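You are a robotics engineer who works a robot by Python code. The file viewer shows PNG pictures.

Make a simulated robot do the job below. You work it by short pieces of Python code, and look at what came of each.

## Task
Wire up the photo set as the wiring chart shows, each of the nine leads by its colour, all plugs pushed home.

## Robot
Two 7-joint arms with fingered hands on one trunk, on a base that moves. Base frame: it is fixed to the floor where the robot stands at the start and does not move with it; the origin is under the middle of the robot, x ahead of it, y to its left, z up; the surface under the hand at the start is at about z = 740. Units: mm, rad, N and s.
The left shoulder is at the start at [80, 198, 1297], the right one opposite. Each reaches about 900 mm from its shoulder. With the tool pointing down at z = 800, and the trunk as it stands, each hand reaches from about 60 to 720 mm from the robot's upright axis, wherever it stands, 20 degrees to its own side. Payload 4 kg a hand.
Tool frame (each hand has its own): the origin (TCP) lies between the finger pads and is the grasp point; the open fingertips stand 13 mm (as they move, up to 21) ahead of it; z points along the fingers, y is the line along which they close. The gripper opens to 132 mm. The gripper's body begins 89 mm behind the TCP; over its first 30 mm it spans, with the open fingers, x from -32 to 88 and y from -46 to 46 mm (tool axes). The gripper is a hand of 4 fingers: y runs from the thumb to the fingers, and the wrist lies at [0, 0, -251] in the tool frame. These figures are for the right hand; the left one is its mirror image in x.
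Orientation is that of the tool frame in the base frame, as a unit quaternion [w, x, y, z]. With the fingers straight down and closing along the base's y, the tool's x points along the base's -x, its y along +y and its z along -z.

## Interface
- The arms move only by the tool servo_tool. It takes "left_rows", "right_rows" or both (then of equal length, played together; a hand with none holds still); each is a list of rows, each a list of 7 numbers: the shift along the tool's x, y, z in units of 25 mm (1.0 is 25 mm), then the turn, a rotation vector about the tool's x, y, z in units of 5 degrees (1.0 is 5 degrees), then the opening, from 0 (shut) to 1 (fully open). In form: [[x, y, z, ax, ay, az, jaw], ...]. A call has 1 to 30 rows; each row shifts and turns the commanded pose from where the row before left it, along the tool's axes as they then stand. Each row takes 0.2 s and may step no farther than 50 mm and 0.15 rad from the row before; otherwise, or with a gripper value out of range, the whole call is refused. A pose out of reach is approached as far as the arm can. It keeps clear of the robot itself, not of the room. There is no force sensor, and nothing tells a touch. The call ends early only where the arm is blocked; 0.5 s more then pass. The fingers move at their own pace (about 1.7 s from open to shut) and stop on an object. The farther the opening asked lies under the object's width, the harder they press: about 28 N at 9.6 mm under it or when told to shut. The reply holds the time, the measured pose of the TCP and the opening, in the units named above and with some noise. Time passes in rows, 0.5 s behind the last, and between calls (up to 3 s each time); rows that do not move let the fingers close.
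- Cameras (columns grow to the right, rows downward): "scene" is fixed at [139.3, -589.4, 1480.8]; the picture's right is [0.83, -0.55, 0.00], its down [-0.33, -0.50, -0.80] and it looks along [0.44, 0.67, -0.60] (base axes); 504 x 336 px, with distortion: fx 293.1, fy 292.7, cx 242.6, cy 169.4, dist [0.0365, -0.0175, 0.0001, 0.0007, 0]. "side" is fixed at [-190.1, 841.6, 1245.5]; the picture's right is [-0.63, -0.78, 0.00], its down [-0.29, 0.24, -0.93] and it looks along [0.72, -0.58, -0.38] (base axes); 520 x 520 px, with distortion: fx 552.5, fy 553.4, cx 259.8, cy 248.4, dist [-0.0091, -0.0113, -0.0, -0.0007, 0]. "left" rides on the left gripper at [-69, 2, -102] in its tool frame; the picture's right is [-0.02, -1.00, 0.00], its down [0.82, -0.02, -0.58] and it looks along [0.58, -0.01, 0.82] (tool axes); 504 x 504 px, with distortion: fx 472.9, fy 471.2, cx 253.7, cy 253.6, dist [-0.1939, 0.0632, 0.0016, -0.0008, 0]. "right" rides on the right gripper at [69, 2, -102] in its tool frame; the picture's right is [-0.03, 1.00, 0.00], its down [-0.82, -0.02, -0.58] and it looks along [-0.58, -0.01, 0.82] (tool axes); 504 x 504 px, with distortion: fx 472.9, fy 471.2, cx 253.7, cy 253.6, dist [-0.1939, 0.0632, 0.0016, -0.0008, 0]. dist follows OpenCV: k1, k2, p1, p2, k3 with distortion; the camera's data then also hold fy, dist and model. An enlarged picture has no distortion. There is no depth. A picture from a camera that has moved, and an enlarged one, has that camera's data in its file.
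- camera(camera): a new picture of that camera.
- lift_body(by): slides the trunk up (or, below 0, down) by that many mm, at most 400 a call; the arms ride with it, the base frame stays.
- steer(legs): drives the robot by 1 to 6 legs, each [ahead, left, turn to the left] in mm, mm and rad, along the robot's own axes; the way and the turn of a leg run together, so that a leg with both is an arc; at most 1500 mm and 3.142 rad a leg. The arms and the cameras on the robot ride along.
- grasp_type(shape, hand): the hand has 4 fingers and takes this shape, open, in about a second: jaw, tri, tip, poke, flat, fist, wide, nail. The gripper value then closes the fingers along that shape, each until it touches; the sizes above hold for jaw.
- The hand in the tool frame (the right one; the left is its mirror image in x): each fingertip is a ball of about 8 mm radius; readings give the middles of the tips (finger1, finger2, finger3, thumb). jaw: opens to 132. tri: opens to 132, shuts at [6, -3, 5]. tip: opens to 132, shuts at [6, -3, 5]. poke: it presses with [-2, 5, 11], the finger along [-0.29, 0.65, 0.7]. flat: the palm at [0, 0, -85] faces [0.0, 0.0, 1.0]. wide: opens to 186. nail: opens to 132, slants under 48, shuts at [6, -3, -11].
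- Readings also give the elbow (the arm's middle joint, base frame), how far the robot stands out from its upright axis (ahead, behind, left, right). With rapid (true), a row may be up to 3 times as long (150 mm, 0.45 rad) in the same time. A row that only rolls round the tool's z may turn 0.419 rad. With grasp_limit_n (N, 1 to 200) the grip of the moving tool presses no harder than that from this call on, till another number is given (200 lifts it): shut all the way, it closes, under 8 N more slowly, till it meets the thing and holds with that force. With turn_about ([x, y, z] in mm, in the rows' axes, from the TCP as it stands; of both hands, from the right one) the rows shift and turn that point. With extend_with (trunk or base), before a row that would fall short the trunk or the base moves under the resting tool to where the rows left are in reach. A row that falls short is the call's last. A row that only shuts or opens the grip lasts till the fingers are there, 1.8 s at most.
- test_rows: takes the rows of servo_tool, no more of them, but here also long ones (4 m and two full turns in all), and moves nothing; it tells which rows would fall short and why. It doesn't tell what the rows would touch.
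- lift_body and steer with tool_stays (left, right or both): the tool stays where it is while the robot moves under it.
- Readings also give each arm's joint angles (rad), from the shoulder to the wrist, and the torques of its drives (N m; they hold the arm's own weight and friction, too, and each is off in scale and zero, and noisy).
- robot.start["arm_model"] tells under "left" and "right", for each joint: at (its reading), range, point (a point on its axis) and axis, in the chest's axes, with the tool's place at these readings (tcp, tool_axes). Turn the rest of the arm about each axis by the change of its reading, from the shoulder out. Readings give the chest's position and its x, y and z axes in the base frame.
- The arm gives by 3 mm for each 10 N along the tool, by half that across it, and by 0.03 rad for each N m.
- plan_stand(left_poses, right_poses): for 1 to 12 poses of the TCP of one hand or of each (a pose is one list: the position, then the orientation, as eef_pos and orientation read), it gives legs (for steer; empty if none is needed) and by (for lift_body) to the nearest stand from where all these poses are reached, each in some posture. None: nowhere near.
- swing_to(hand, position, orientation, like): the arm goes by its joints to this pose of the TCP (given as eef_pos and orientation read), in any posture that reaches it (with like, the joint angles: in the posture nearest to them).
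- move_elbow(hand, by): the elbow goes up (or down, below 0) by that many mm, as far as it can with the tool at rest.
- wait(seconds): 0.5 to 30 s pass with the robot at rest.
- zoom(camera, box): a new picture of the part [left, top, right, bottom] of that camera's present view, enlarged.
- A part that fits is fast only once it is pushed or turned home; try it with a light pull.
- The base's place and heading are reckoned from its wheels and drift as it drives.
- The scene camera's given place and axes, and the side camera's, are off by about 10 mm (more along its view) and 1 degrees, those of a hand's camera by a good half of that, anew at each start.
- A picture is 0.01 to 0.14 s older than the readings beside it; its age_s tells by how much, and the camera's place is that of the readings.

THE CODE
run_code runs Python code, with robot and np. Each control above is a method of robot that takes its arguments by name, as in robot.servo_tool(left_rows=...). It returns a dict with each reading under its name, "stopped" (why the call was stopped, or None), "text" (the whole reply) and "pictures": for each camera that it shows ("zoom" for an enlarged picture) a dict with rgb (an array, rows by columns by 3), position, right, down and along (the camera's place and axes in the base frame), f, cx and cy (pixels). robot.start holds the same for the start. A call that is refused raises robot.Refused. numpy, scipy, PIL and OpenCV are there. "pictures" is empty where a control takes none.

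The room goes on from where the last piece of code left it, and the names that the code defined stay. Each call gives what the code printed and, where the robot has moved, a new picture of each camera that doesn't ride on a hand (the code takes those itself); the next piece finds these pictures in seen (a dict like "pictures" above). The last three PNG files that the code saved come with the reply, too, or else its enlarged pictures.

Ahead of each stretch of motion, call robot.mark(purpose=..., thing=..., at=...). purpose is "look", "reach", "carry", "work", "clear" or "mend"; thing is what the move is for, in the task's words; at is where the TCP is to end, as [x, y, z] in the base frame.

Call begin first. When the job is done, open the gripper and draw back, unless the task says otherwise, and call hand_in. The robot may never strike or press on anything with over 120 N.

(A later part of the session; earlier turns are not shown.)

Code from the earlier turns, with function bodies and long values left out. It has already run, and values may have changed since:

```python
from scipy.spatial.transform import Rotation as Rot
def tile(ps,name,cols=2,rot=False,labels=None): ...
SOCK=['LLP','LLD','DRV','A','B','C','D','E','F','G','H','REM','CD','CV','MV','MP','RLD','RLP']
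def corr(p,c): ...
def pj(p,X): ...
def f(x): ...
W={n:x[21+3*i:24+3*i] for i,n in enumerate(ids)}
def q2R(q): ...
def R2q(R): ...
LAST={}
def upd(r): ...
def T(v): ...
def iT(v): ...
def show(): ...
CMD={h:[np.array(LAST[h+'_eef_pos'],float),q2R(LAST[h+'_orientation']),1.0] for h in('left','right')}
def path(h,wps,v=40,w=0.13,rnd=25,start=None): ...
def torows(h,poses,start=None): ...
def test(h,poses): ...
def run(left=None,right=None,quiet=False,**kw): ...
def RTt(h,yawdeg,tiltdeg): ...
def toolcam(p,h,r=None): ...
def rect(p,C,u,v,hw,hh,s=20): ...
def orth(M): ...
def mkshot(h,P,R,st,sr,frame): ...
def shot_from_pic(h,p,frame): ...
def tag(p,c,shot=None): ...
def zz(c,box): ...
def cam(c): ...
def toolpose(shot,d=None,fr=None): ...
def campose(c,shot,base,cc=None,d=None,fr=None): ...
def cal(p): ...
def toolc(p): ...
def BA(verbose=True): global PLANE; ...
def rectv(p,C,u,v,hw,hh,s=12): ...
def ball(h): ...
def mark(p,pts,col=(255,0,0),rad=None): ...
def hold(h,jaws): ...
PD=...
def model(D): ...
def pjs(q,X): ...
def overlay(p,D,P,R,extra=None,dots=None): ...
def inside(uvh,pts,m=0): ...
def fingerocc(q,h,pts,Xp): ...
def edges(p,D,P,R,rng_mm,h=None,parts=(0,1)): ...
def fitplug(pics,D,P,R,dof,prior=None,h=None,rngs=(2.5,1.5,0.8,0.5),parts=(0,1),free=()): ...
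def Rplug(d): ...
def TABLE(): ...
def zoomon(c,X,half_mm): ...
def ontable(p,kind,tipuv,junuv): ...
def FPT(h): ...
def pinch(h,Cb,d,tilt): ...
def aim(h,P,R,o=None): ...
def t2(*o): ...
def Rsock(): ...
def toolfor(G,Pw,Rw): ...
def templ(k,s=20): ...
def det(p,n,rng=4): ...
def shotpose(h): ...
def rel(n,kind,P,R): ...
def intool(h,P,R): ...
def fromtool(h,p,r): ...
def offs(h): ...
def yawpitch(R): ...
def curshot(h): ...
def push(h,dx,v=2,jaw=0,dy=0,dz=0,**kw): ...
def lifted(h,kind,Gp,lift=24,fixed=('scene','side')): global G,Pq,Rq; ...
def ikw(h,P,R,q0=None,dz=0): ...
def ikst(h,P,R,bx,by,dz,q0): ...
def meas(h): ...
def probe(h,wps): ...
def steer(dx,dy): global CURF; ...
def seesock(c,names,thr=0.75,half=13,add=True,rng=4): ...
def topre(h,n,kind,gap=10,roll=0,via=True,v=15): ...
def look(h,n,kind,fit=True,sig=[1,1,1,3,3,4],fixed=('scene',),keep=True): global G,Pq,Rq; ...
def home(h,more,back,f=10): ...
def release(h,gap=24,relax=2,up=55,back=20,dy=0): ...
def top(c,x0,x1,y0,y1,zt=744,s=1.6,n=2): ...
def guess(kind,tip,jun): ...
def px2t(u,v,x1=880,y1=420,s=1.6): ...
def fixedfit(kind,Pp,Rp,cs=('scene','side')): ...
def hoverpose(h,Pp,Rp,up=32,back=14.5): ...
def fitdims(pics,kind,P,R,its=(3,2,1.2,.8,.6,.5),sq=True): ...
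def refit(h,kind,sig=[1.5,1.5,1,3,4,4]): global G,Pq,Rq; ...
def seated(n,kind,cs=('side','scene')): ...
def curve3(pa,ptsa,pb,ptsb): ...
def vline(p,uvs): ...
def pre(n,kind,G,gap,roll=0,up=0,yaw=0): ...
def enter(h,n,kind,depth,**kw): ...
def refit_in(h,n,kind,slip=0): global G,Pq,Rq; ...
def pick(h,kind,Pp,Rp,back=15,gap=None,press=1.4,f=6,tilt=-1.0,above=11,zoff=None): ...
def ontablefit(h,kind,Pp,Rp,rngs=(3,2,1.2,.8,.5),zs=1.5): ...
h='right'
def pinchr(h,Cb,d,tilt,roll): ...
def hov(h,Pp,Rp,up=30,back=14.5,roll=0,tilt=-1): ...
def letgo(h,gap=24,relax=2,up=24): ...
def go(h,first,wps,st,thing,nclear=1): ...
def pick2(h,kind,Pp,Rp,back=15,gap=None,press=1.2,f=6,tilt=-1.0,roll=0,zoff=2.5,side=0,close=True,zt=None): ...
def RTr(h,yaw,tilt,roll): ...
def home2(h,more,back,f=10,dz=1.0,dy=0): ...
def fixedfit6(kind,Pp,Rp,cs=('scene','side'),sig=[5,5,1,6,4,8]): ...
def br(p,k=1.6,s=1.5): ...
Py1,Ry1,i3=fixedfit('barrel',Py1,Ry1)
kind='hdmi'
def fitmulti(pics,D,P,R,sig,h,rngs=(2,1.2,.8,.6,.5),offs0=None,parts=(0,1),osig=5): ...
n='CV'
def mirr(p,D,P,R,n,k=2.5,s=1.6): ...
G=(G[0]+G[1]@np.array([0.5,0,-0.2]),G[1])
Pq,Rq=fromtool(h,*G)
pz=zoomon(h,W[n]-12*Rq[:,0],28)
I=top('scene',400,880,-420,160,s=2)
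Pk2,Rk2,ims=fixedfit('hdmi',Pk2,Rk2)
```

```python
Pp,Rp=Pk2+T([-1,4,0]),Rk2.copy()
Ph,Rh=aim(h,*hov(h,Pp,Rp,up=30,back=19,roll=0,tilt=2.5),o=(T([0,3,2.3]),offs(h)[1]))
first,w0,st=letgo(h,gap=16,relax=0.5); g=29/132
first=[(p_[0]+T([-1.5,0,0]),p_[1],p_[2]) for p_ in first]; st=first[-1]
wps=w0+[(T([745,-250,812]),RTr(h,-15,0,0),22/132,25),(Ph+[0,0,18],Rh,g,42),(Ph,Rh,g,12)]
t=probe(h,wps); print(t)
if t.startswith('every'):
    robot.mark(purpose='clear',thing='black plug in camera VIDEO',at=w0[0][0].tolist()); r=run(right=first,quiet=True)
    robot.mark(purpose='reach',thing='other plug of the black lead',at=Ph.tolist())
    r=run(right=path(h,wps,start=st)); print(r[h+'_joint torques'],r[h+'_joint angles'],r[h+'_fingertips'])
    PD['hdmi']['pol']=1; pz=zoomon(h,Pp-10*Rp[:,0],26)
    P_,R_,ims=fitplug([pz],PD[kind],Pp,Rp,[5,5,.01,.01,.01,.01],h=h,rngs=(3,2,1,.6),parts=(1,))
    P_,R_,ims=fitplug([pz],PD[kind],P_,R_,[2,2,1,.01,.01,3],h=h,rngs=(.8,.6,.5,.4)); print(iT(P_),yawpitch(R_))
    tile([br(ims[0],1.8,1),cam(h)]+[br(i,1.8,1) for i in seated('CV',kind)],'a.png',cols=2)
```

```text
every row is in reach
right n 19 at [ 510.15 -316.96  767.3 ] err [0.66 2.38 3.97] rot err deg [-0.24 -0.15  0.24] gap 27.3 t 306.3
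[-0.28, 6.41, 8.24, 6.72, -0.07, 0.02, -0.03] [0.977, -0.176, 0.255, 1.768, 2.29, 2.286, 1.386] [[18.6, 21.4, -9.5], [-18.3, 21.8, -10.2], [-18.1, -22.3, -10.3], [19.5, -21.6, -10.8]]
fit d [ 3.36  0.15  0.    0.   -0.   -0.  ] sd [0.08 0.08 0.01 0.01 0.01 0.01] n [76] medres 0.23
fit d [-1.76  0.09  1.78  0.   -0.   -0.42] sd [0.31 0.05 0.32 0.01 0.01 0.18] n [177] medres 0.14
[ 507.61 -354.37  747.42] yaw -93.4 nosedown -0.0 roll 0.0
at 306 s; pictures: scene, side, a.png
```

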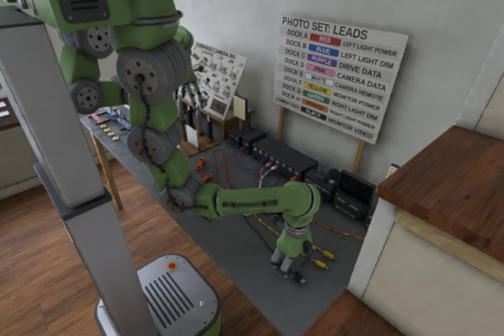

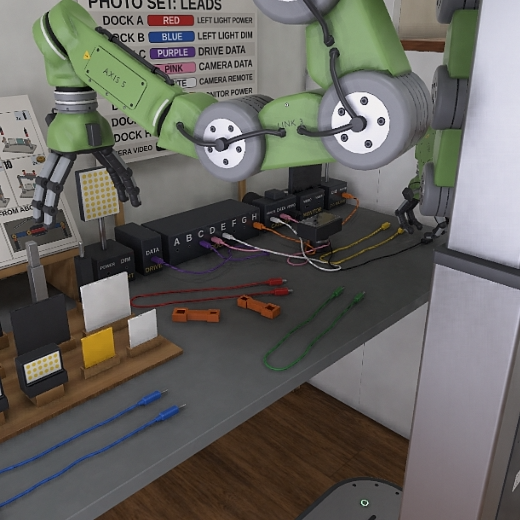

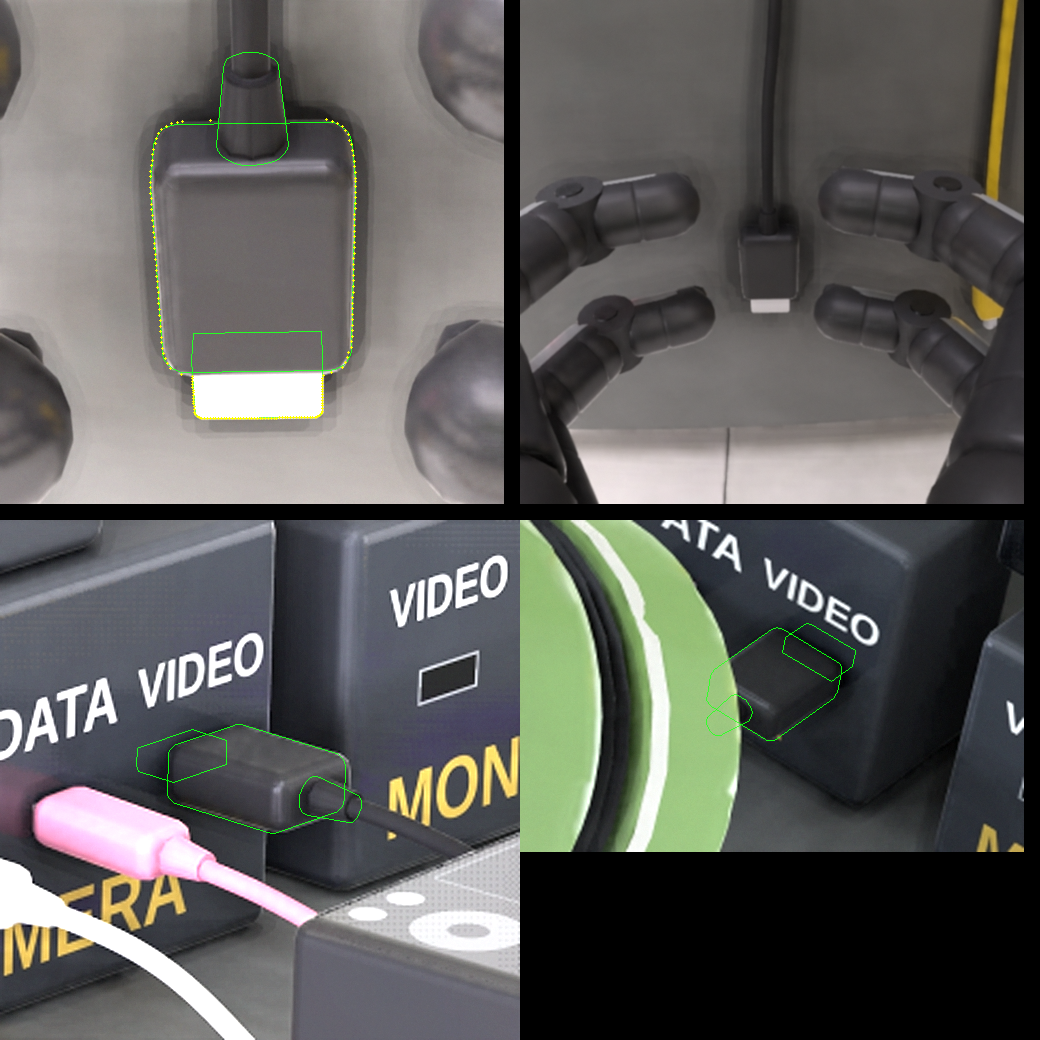

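```python
Pp,Rp=P_.copy(),R_.copy()
robot.mark(purpose='reach',thing='other plug of the black lead',at=(Pp-37*Rp[:,0]).tolist())
Gp,ims=pick2(h,kind,Pp,Rp,back=18.5,gap=27.5,roll=0,tilt=2.5,press=1.2,zoff=2.5,zt=748.7+1.57); print(Gp[0]); tile([br(i,1.8,1) for i in ims],'b.png')
ft=np.array(LAST[h+'_fingertips']); print(ft[1,1]-ft[2,1])
if 29<ft[1,1]-ft[2,1]<36:
    robot.mark(purpose='carry',thing='other plug of the black lead',at=(CMD[h][0]+[0,0,24]).tolist())
    P,R,_=CMD[h]; r=run(right=path(h,[(P+[0,0,24],R,0)],v=8)); print(r[h+'_fingertips'])
    Pq,Rq=fromtool(h,Gp[0]+[0,0,1.2],Gp[1]); PD['hdmi']['pol']=-1
    ps=[zoomon(h,Pq-10*Rq[:,0],25),zoomon('scene',Pq-8*Rq[:,0],30)]
    P_,R_,ims=fitmulti(ps,PD[kind],Pq,Rq,[.7,1,.7,3,4,3],h,offs0=[T([1,-2.5,-1])],rngs=(1.5,1,.7,.5,.5)); print(yawpitch(R_),intool(h,P_,R_)[0])
    tile([br(i,1.8,1.3) for i in ims],'a.png')
```

```text
cmd [ 510.38 -320.12  734.2 ]
right n 5 at [ 510.28 -316.67  737.4 ] err [-0.1   3.44  3.2 ] rot err deg [-0.33 -0.08  0.21] gap 27.9 t 308.3
[[17.8, 22.3, -11.3], [-18.3, 21.8, -10.2], [-18.1, -22.3, -10.3], [19.5, -21.6, -10.8]] [-0.33, 6.32, 6.73, 5.36, 0.05, 0.12, -0.02] ball z 748.5
[[18.6, 7.0, -10.5], [-18.1, 17.5, -10.2], [-18.1, -16.9, -10.7], [19.0, -9.8, -10.5]] [-0.01, 6.39, 7.72, 6.04, -0.06, -0.04, 0.01] ball z 748.9
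[-36.36  -0.    -7.95]
34.4
right n 5 at [ 511.26 -315.97  761.3 ] err [0.88 4.14 3.1 ] rot err deg [-0.24 -0.01  0.21] gap 5.5 t 310.9
[[18.1, 4.7, -11.0], [-18.2, 15.1, -11.3], [-17.8, -15.8, -11.0], [18.1, -8.9, -10.7]]
fit d [ 1.03 -0.28 -0.04  4.32  1.53  1.26  4.96  0.45 -3.88] sd [0.42 0.08 0.38 1.27 0.62 0.37] n [66, 150] medres 0.33
yaw -92.1 nosedown 1.5 roll 4.2 [-37.39  -0.28  -6.67]
at 311 s; pictures: scene, side, b.png, a.png
```

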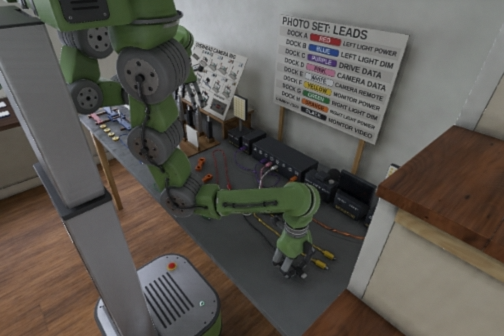

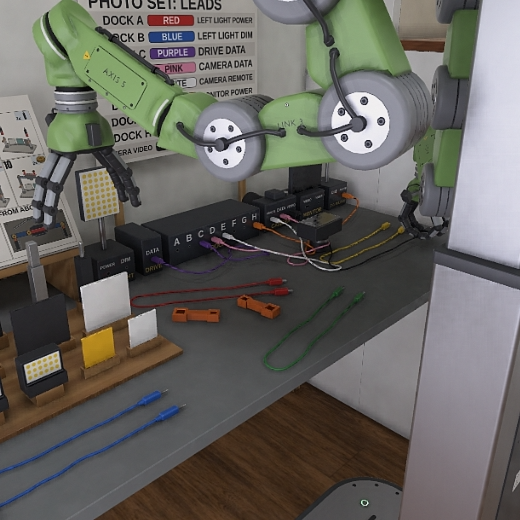

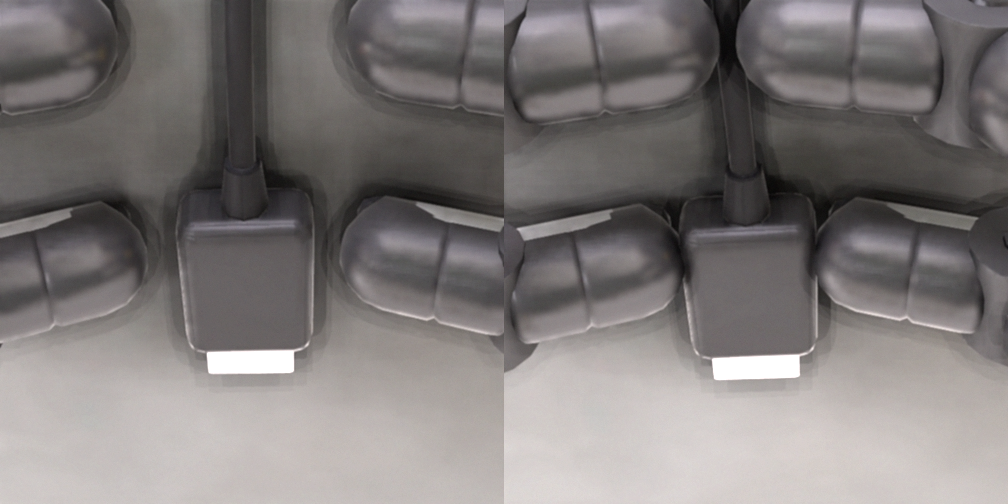

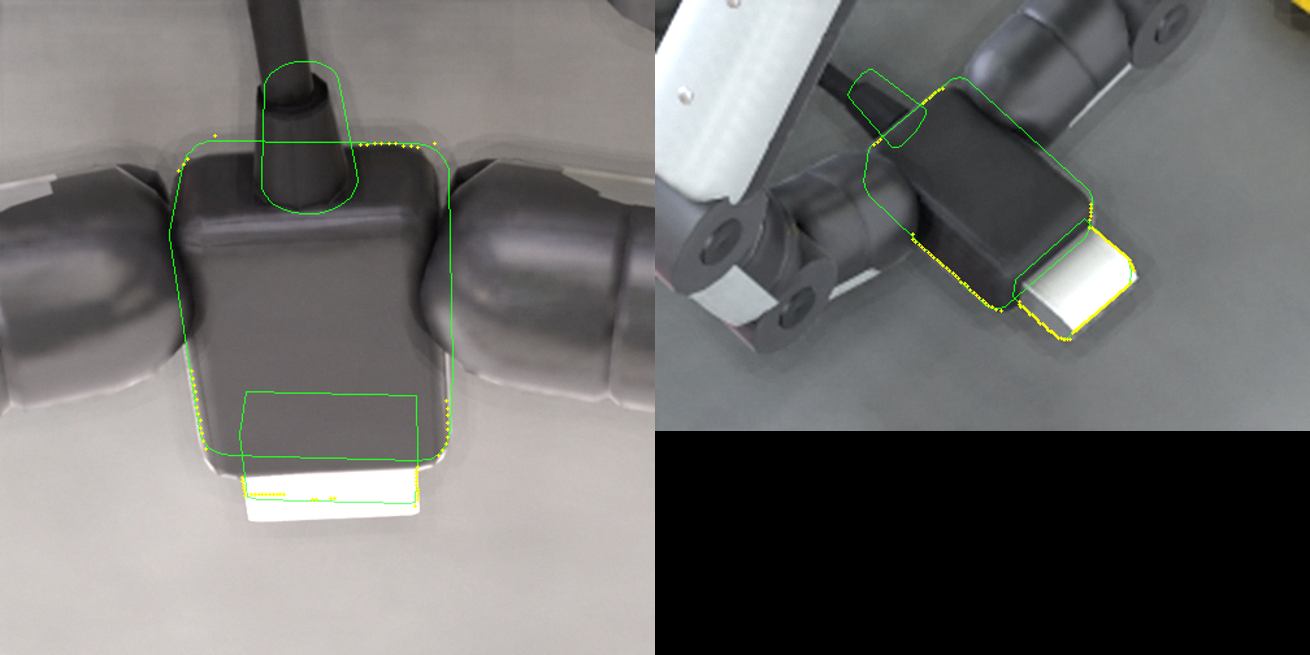

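```python
HD=dict(PD['hdmi'],Wd=19.5,pol=-1)
P_,R_,_=fitplug(ps[:1],HD,Pq+2.5*Rq[:,0],Rq,[3,2,.01,.01,.01,.01],h=h,rngs=(2,1,.6),parts=(1,))
P_,R_,ims=fitmulti(ps,HD,P_,R_,[.7,1,.7,2,3,3],h,offs0=[T([2,-3,-3])],rngs=(1,.7,.5,.5)); print(yawpitch(R_),intool(h,P_,R_)[0])
tile([br(i,1.8,1.3) for i in ims],'a.png')
```

```text
fit d [ 0.23 -0.29  0.   -0.   -0.    0.  ] sd [0.09 0.09 0.01 0.01 0.01 0.01] n [70] medres 0.43
fit d [-0.73 -0.14  0.51 -0.38 -0.74  1.95  1.92 -4.29 -0.18] sd [0.36 0.05 0.3  0.62 0.38 0.28] n [158, 22] medres 0.29
yaw -91.4 nosedown -0.7 roll -0.5 [-38.38  -0.43  -7.17]
at 311 s; pictures: a.png
```

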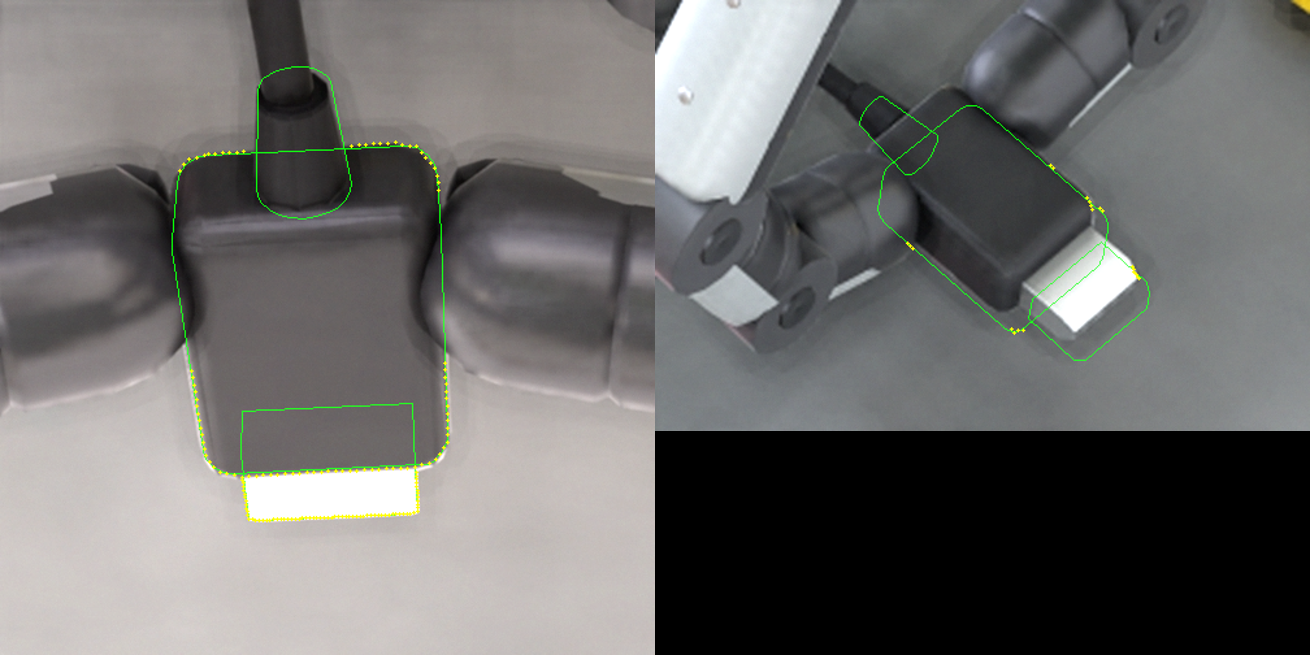

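```python
G=intool(h,P_,R_); n='MV'; PD['hdmi'].update(Wd=19.5,pol=-1)
P1,R1_=aim(h,*pre(n,kind,G,10),o=(T([0.3,4.0,2.2]),offs(h)[1]))
wps=[(T([615,-305,788]),RTr(h,-55,2,0),0,25),(P1+T([-22,-3,10]),R1_,0,28),(P1+T([-6,0,0]),R1_,0,12),(P1,R1_,0,6)]
t=probe(h,wps); print(t, iT(P1))
if t.startswith('every'):
    robot.mark(purpose='carry',thing='black plug to monitor VIDEO',at=P1.tolist())
    r=run(right=path(h,wps)); print(r[h+'_fingertips'],r[h+'_joint angles'],r[h+'_joint torques'])
    seesock(h,SOCK); BA(False); Pq,Rq=fromtool(h,*G); rel(n,kind,Pq,Rq)
    tile([mirr(zoomon(h,Pq+6*Rq[:,0],32),PD[kind],Pq,Rq,n,2.3,1.5),br(overlay(zoomon('side',Pq,32),PD[kind],Pq,Rq,[W[n]]),1.8,1.3)],'a.png',cols=2)
```

```text
every row is in reach [ 771.5  -265.61  766.4 ]
right n 17 at [ 773.07 -260.63  769.  ] err [1.57 4.98 2.6 ] rot err deg [-0.34 -0.1  -0.01] gap 5.4 t 315.0
[[18.1, 4.7, -11.0], [-18.2, 15.1, -11.3], [-17.8, -15.8, -11.0], [18.5, -10.2, -10.1]] [0.473, 0.368, 0.192, 1.136, 2.471, 2.047, 0.457] [0.23, 14.59, 11.12, 6.78, -0.03, -0.04, 0.03]
right sockets score(dy,dz): CV:- MV:0.91(-0.2,-0.7) MP:0.93(-0.1,-0.8)
tip rel MV [-9.92 -0.23  1.27] face rel [-19.22  -0.19   1.25] yaw -0.2 nosedown -0.1 roll -0.1
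at 315 s; pictures: scene, side, a.png
```

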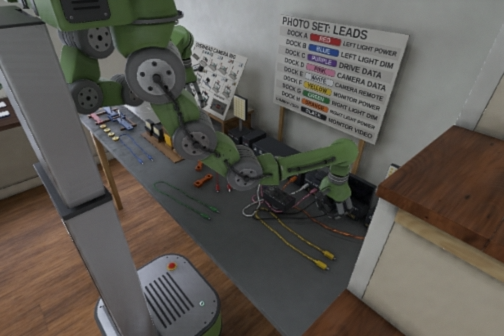

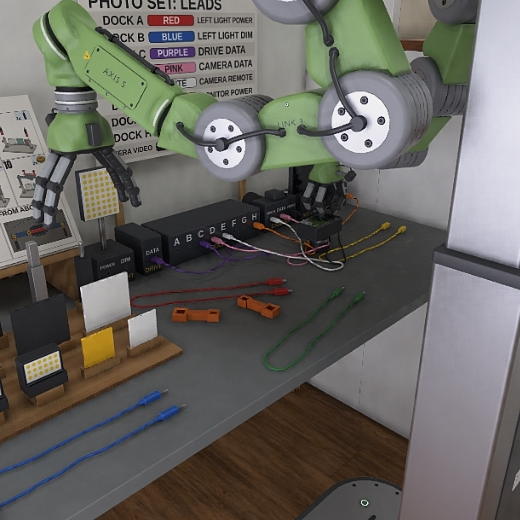

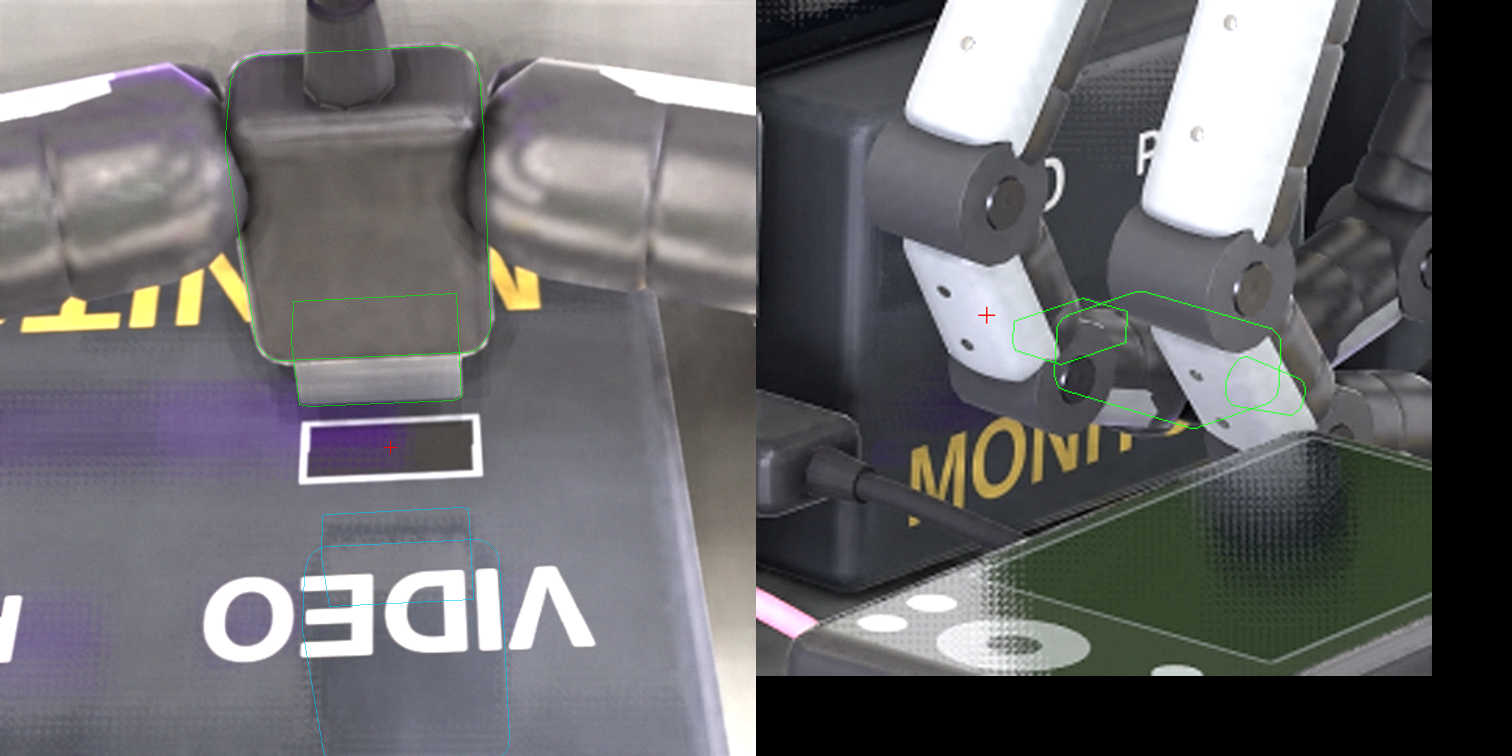

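```python
ims=enter(h,n,kind,6); Pq,Rq=fromtool(h,*G); pz=zoomon(h,W[n]-8*Rq[:,0],26); tile([br(pz,2.3,1.4),mirr(pz,PD[kind],Pq,Rq,n,2.3,1.4)],'a.png')
```

```text
right n 8 at [ 786.6  -261.09  766.7 ] err [-0.8   4.51  1.48] rot err deg [-0.46 -0.32  0.12] gap 5.4 t 317.0
tq [-1.19, 18.91, 13.29, 8.13, 0.61, -0.72, -0.04] [[18.1, 4.7, -11.0], [-18.2, 15.1, -11.3], [-17.8, -15.8, -11.0], [18.5, -10.2, -10.1]]
tip rel MV [ 3.65 -0.53 -1.65] face rel [-5.65 -0.55 -1.69] yaw 0.1 nosedown -0.2 roll -0.1
at 317 s; pictures: scene, side, a.png
```

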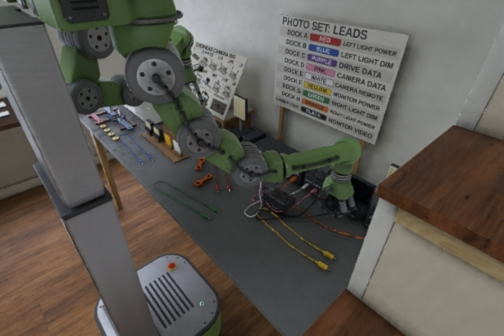

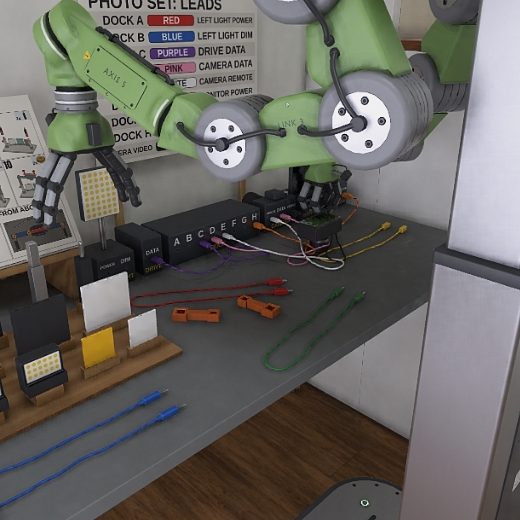

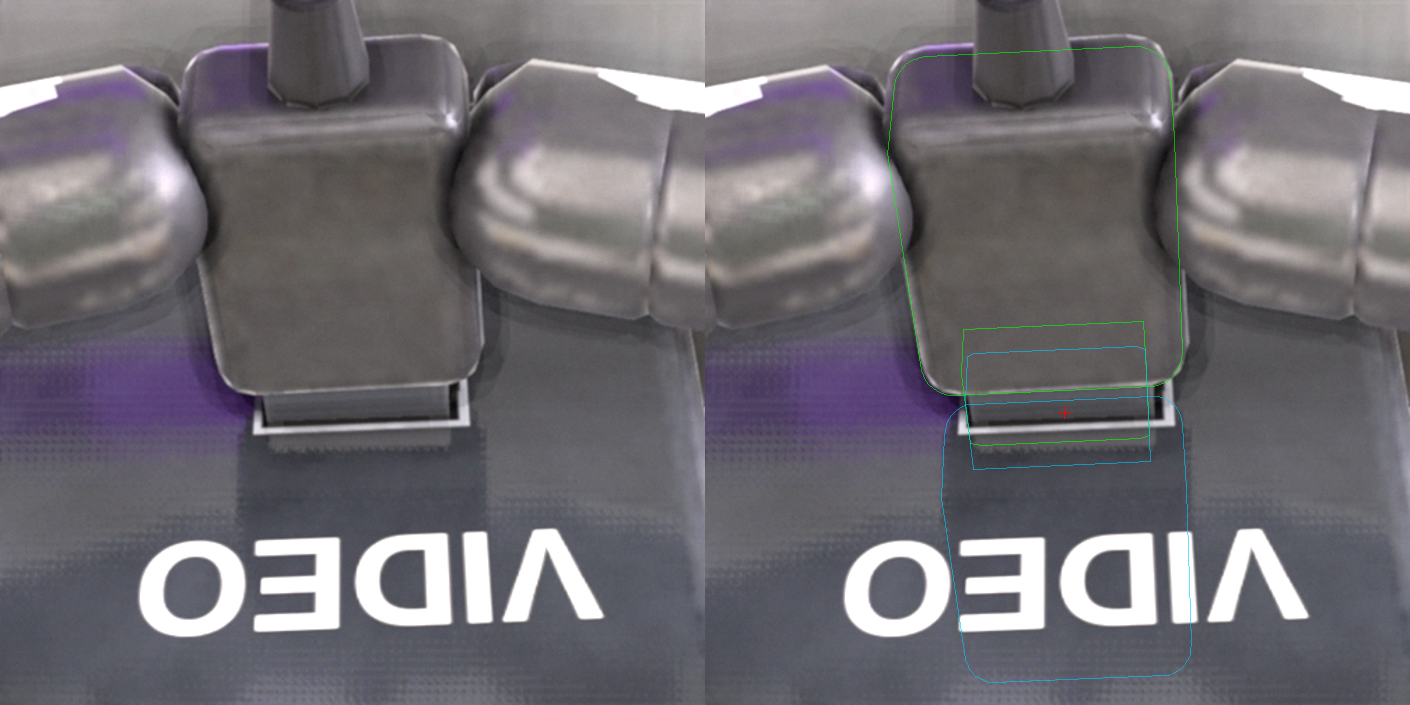

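```python
r=push(h,10.5,v=2.5,dz=2.0,dy=0.3,grasp_limit_n=10); Pq,Rq=fromtool(h,*G); a=zoomon(h,W[n]-8*Rq[:,0],26)
r=push(h,-9.5,v=3,dz=-1.0); b=zoomon(h,W[n]-8*Rq[:,0],26)
tile([br(i,2.2,1.2) for i in [a,b]+seated(n,kind)],'a.png',cols=2)
```

```text
right n 6 at [ 794.01 -259.58  768.5 ] err [-3.89  5.76  1.28] rot err deg [-0.45 -0.09  0.12] gap 4.8 t 318.7
[[18.1, 4.7, -11.0], [-18.2, 15.1, -11.3], [-17.8, -15.8, -11.0], [19.3, -8.5, -9.4]] tq [-2.94, 23.84, 16.27, 10.12, 1.36, -1.69, 0.01]
right n 5 at [ 792.13 -260.19  768.7 ] err [3.73 5.12 2.48] rot err deg [-0.47 -0.32  0.23] gap 4.9 t 319.7
[[18.1, 4.7, -11.0], [-18.2, 15.1, -11.3], [-17.8, -15.8, -11.0], [19.3, -8.5, -9.4]] tq [0.42, 15.99, 11.53, 6.86, -0.06, 0.35, -0.01]
at 320 s; pictures: scene, side, a.png
```

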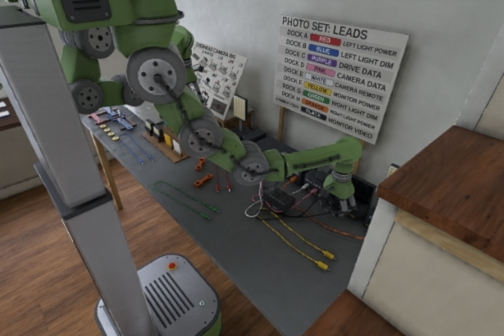

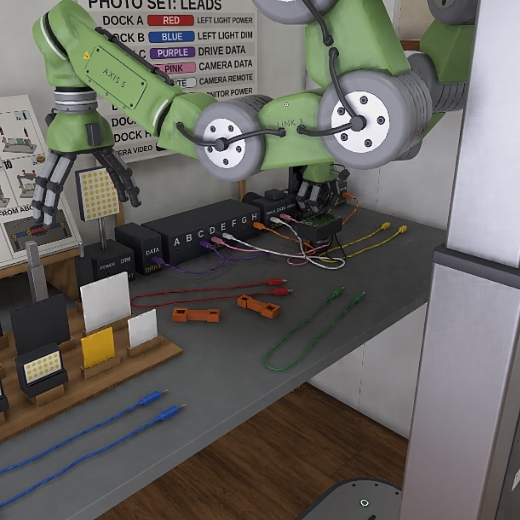

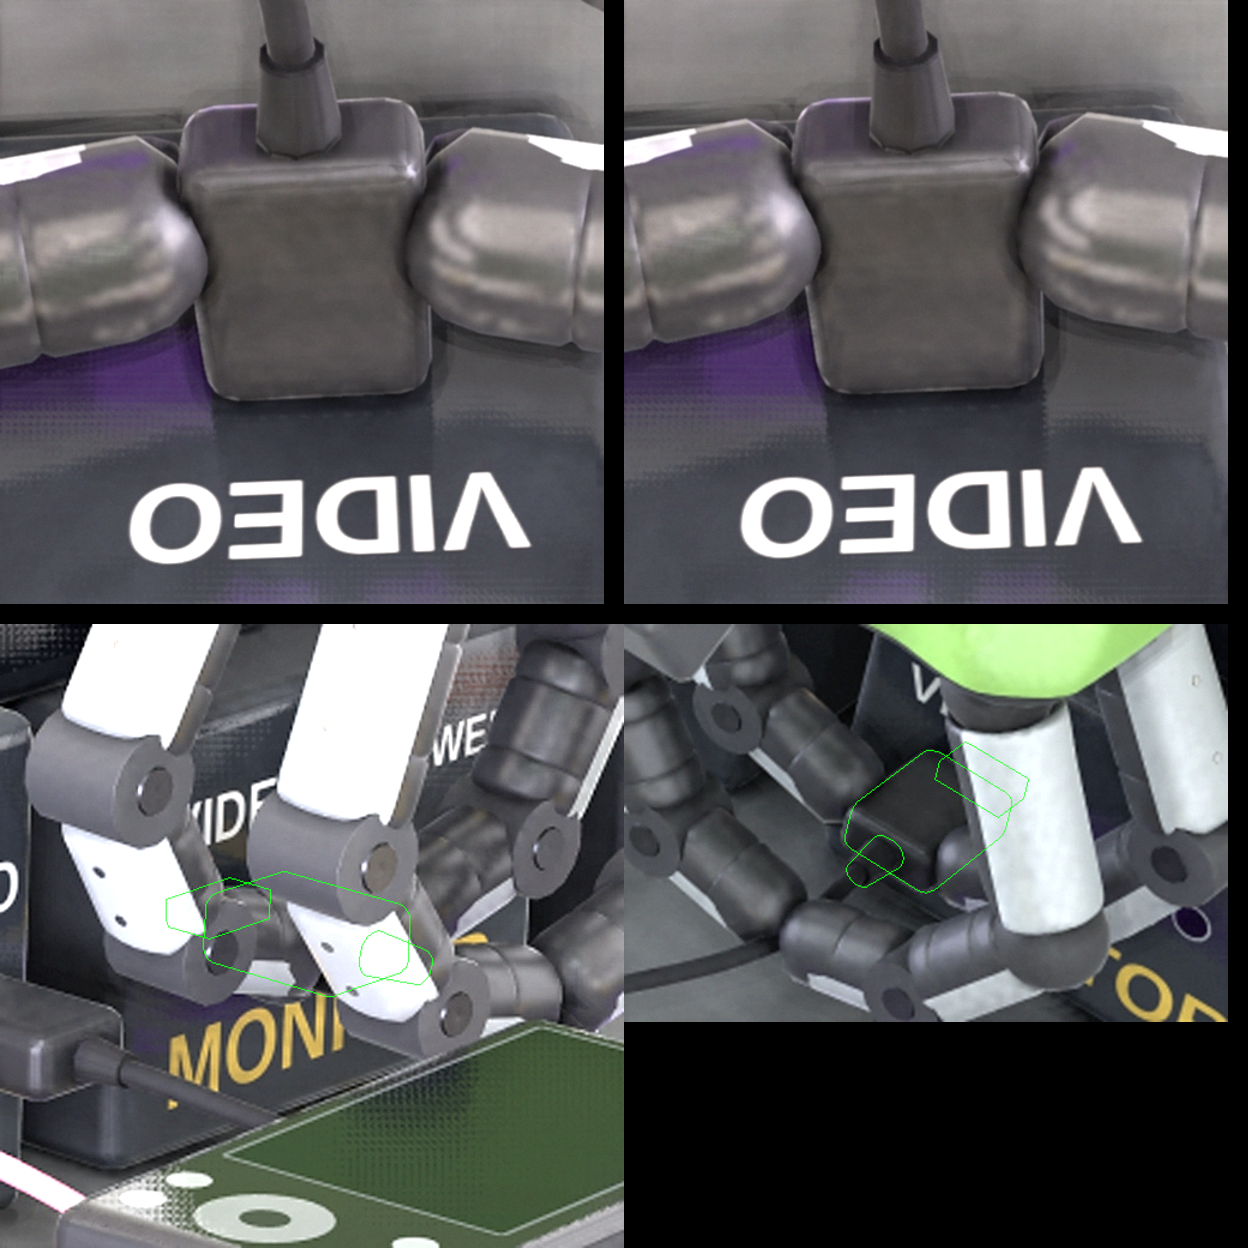

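```python
I=top('scene',450,880,-420,160,s=2); I.save('b.png')
tile([br(zoomon('side',T([630,-120,755]),130),1.6,1.6),br(zoomon('scene',T([620,-110,750]),95),1.8,1.6)],'a.png')
```

```text
at 320 s; pictures: b.png, a.png
```

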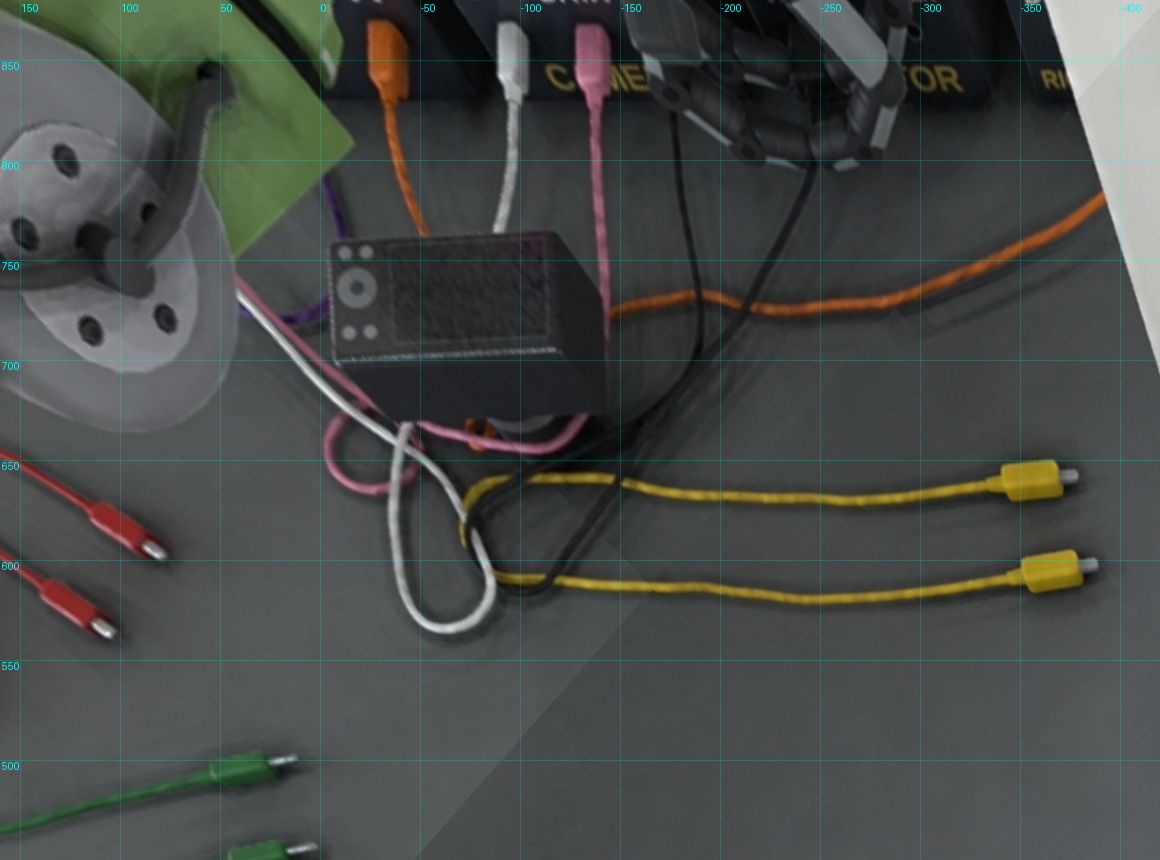

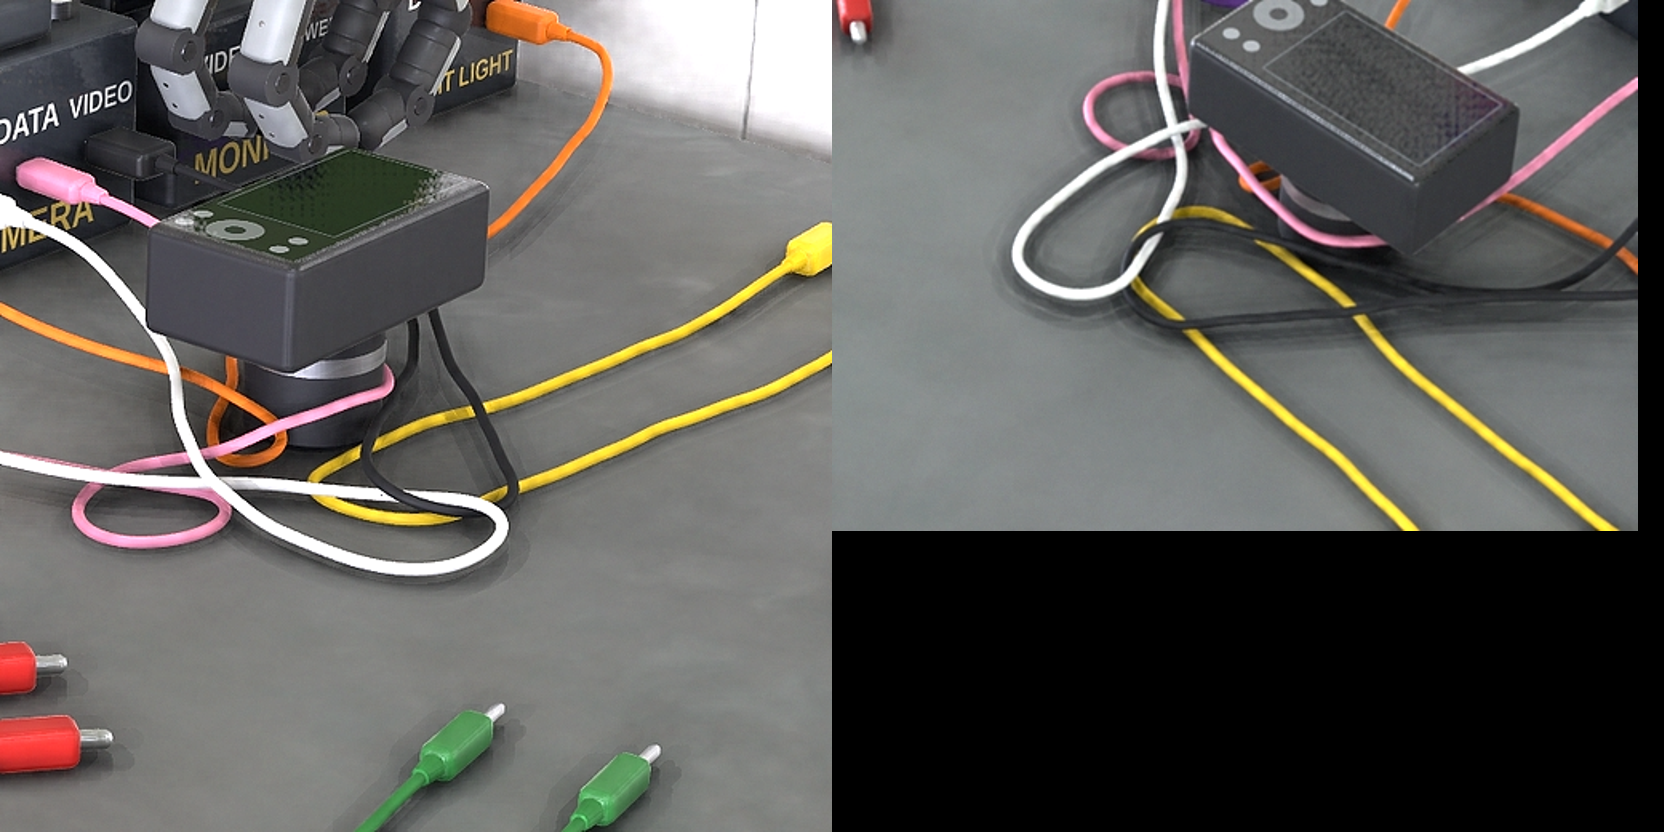

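```python
kind='barrel'
Py1,Ry1,_=fixedfit('barrel',Py1+T([0,-1,0]),Ry1); Py2,Ry2,_=fixedfit('barrel',T([596.5,-381,746.1]),Rplug(T([0.13,-1,0])))
Pp,Rp=Py1+T([-1.5,3,0]),Ry1.copy()
Ph,Rh=aim(h,*hov(h,Pp,Rp,up=30,back=15,roll=-5,tilt=1),o=(T([0,3.5,2.5]),offs(h)[1]))
first,w0,st=letgo(h,gap=28,relax=1.5); g=21/132
wps=w0+[(T([760,-285,812]),RTr(h,-15,1,-1),24/132,22),(Ph+[0,0,20],Rh,g,35),(Ph,Rh,g,12)]
t=probe(h,wps); print(t)
if t.startswith('every'):
    robot.mark(purpose='clear',thing='black plug in monitor VIDEO',at=w0[0][0].tolist()); r=run(right=first,quiet=True)
    robot.mark(purpose='reach',thing='far plug of the yellow lead',at=Ph.tolist())
    r=run(right=path(h,wps,start=st)); print(r[h+'_joint torques'],r[h+'_joint angles'],r[h+'_fingertips'])
    Pp,Rp,ims=ontablefit(h,kind,Pp,Rp)
    tile([ims[0],cam(h)]+[br(i,1.8,1) for i in seated('MV','hdmi')],'a.png',cols=2)
```

```text
fit d [-0.03 -0.09  0.   -0.    0.    0.94] sd [0.09 0.12 0.01 0.01 0.01 0.43] n [125, 64] medres 0.22
plug [ 639.75 -370.94  746.14] yaw -83.9 nosedown -0.0 roll 0.0
fit d [-0.4  -1.29  0.   -0.    0.    1.61] sd [0.08 0.11 0.01 0.01 0.01 0.41] n [126, 60] medres 0.19
plug [ 595.17 -380.77  746.1 ] yaw -80.7 nosedown 0.0 roll -0.0
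every row is in reach
right n 17 at [ 635.19 -334.47  767.8 ] err [1.33 4.45 4.17] rot err deg [-0.07 -0.16  0.24] gap 21.9 t 325.3
[0.28, 13.08, 9.89, 6.26, -0.03, -0.03, 0.02] [0.724, 0.195, 0.209, 1.363, 2.229, 2.295, 1.464] [[18.4, 18.2, -11.7], [-18.2, 17.8, -11.2], [-18.0, -17.9, -10.7], [18.8, -18.1, -11.4]]
fit d [ 2.83 -1.09  0.    0.    0.    0.2 ] sd [0.08 0.05 0.01 0.01 0.01 0.18] n [157] medres 0.21
fit d [-0.2   0.03  0.25  0.    0.    0.03] sd [0.37 0.06 0.44 0.01 0.01 0.18] n [157] medres 0.15
plug [ 637.47 -370.66  746.32] yaw -83.6 nosedown 0.0 roll 0.0 bench seems at 740.3
at 325 s; pictures: scene, side, a.png
```

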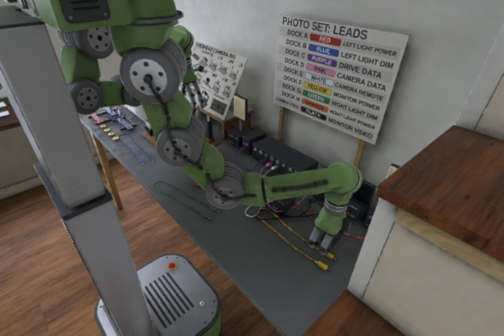

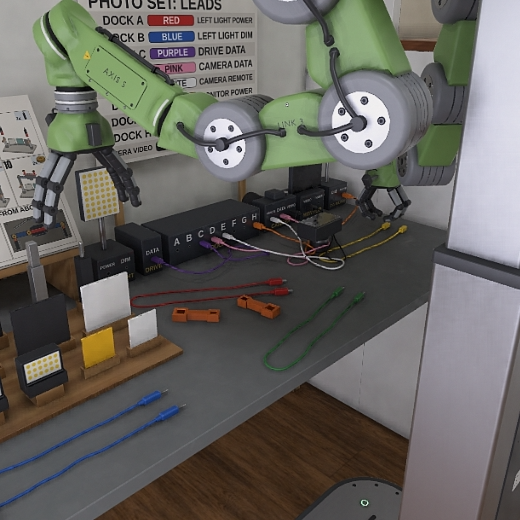

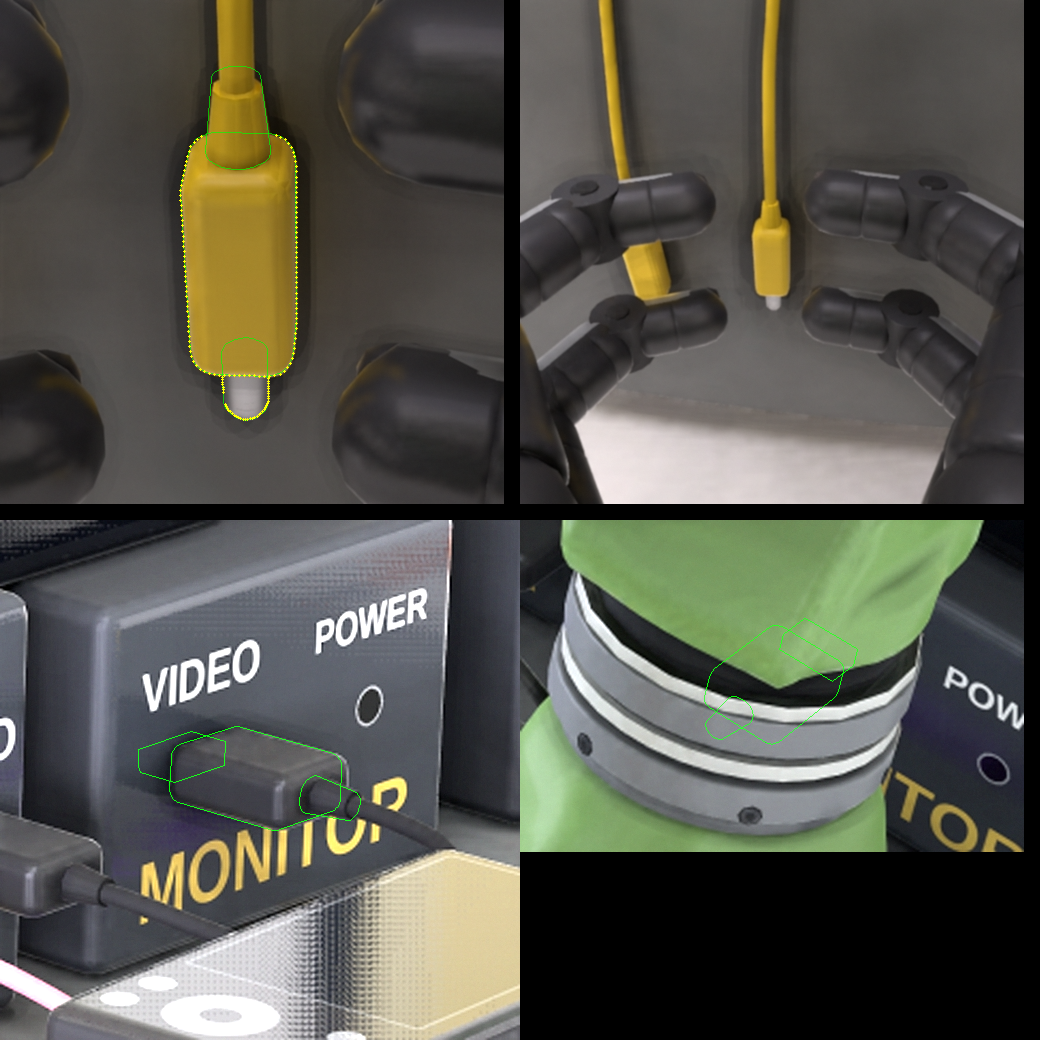

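```python
robot.mark(purpose='reach',thing='far plug of the yellow lead',at=(Pp-33*Rp[:,0]).tolist())
Gp,ims=pick2(h,kind,Pp,Rp,back=15,gap=19,roll=-5,tilt=1,press=1.2,zoff=3.3,zt=748.7+0.6); print(Gp[0]); tile(ims,'b.png')
ft=np.array(LAST[h+'_fingertips']); print(ft[1,1]-ft[2,1])
if 21<ft[1,1]-ft[2,1]<28:
    robot.mark(purpose='carry',thing='far plug of the yellow lead',at=(CMD[h][0]+[0,0,26]).tolist())
    lifted(h,kind,Gp,lift=26,fixed=('scene','side')); print(yawpitch(Rq), np.degrees(Rot.from_matrix(G[1]).as_euler('ZYX')))
```

```text
cmd [ 632.83 -341.62  734.42]
right n 5 at [ 634.36 -337.5   740.2 ] err [1.53 4.13 5.78] rot err deg [-0.34  0.   -0.1 ] gap 17.7 t 326.6
[[18.4, 18.2, -11.7], [-18.7, 16.4, -11.7], [-18.3, -17.6, -11.1], [18.8, -16.8, -10.1]] [-0.48, 11.7, 9.14, 5.92, -0.05, 0.07, 0.02] ball z 752.0
[[17.8, 5.7, -10.2], [-17.8, 11.5, -11.0], [-17.8, -11.5, -11.4], [17.9, -7.6, -9.7]] [0.18, 11.4, 9.28, 6.23, -0.1, -0.05, 0.02] ball z 751.4
[-32.92   0.39  -6.88]
23.0
right n 5 at [ 634.43 -335.89  764.4 ] err [1.6  5.73 3.98] rot err deg [-0.42 -0.08 -0.01] gap 1.0 t 330.1
[[17.8, 5.7, -10.2], [-17.8, 11.5, -11.0], [-17.8, -11.5, -11.4], [17.9, -7.6, -9.7]]
fit d [ 0.08 -0.06  0.3  -2.26 -0.94  2.1 ] sd [0.5  0.07 0.45 1.29 0.67 0.22] n [103] medres 0.13
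in tool [-33.     0.3   -7.18] expected [-32.92   0.39  -6.88] turn [-2.26 -0.94  2.1 ]
yaw -81.8 nosedown -1.2 roll -2.4 [ 177.97    0.08 -177.24]
at 330 s; pictures: scene, side, b.png, a.png
```

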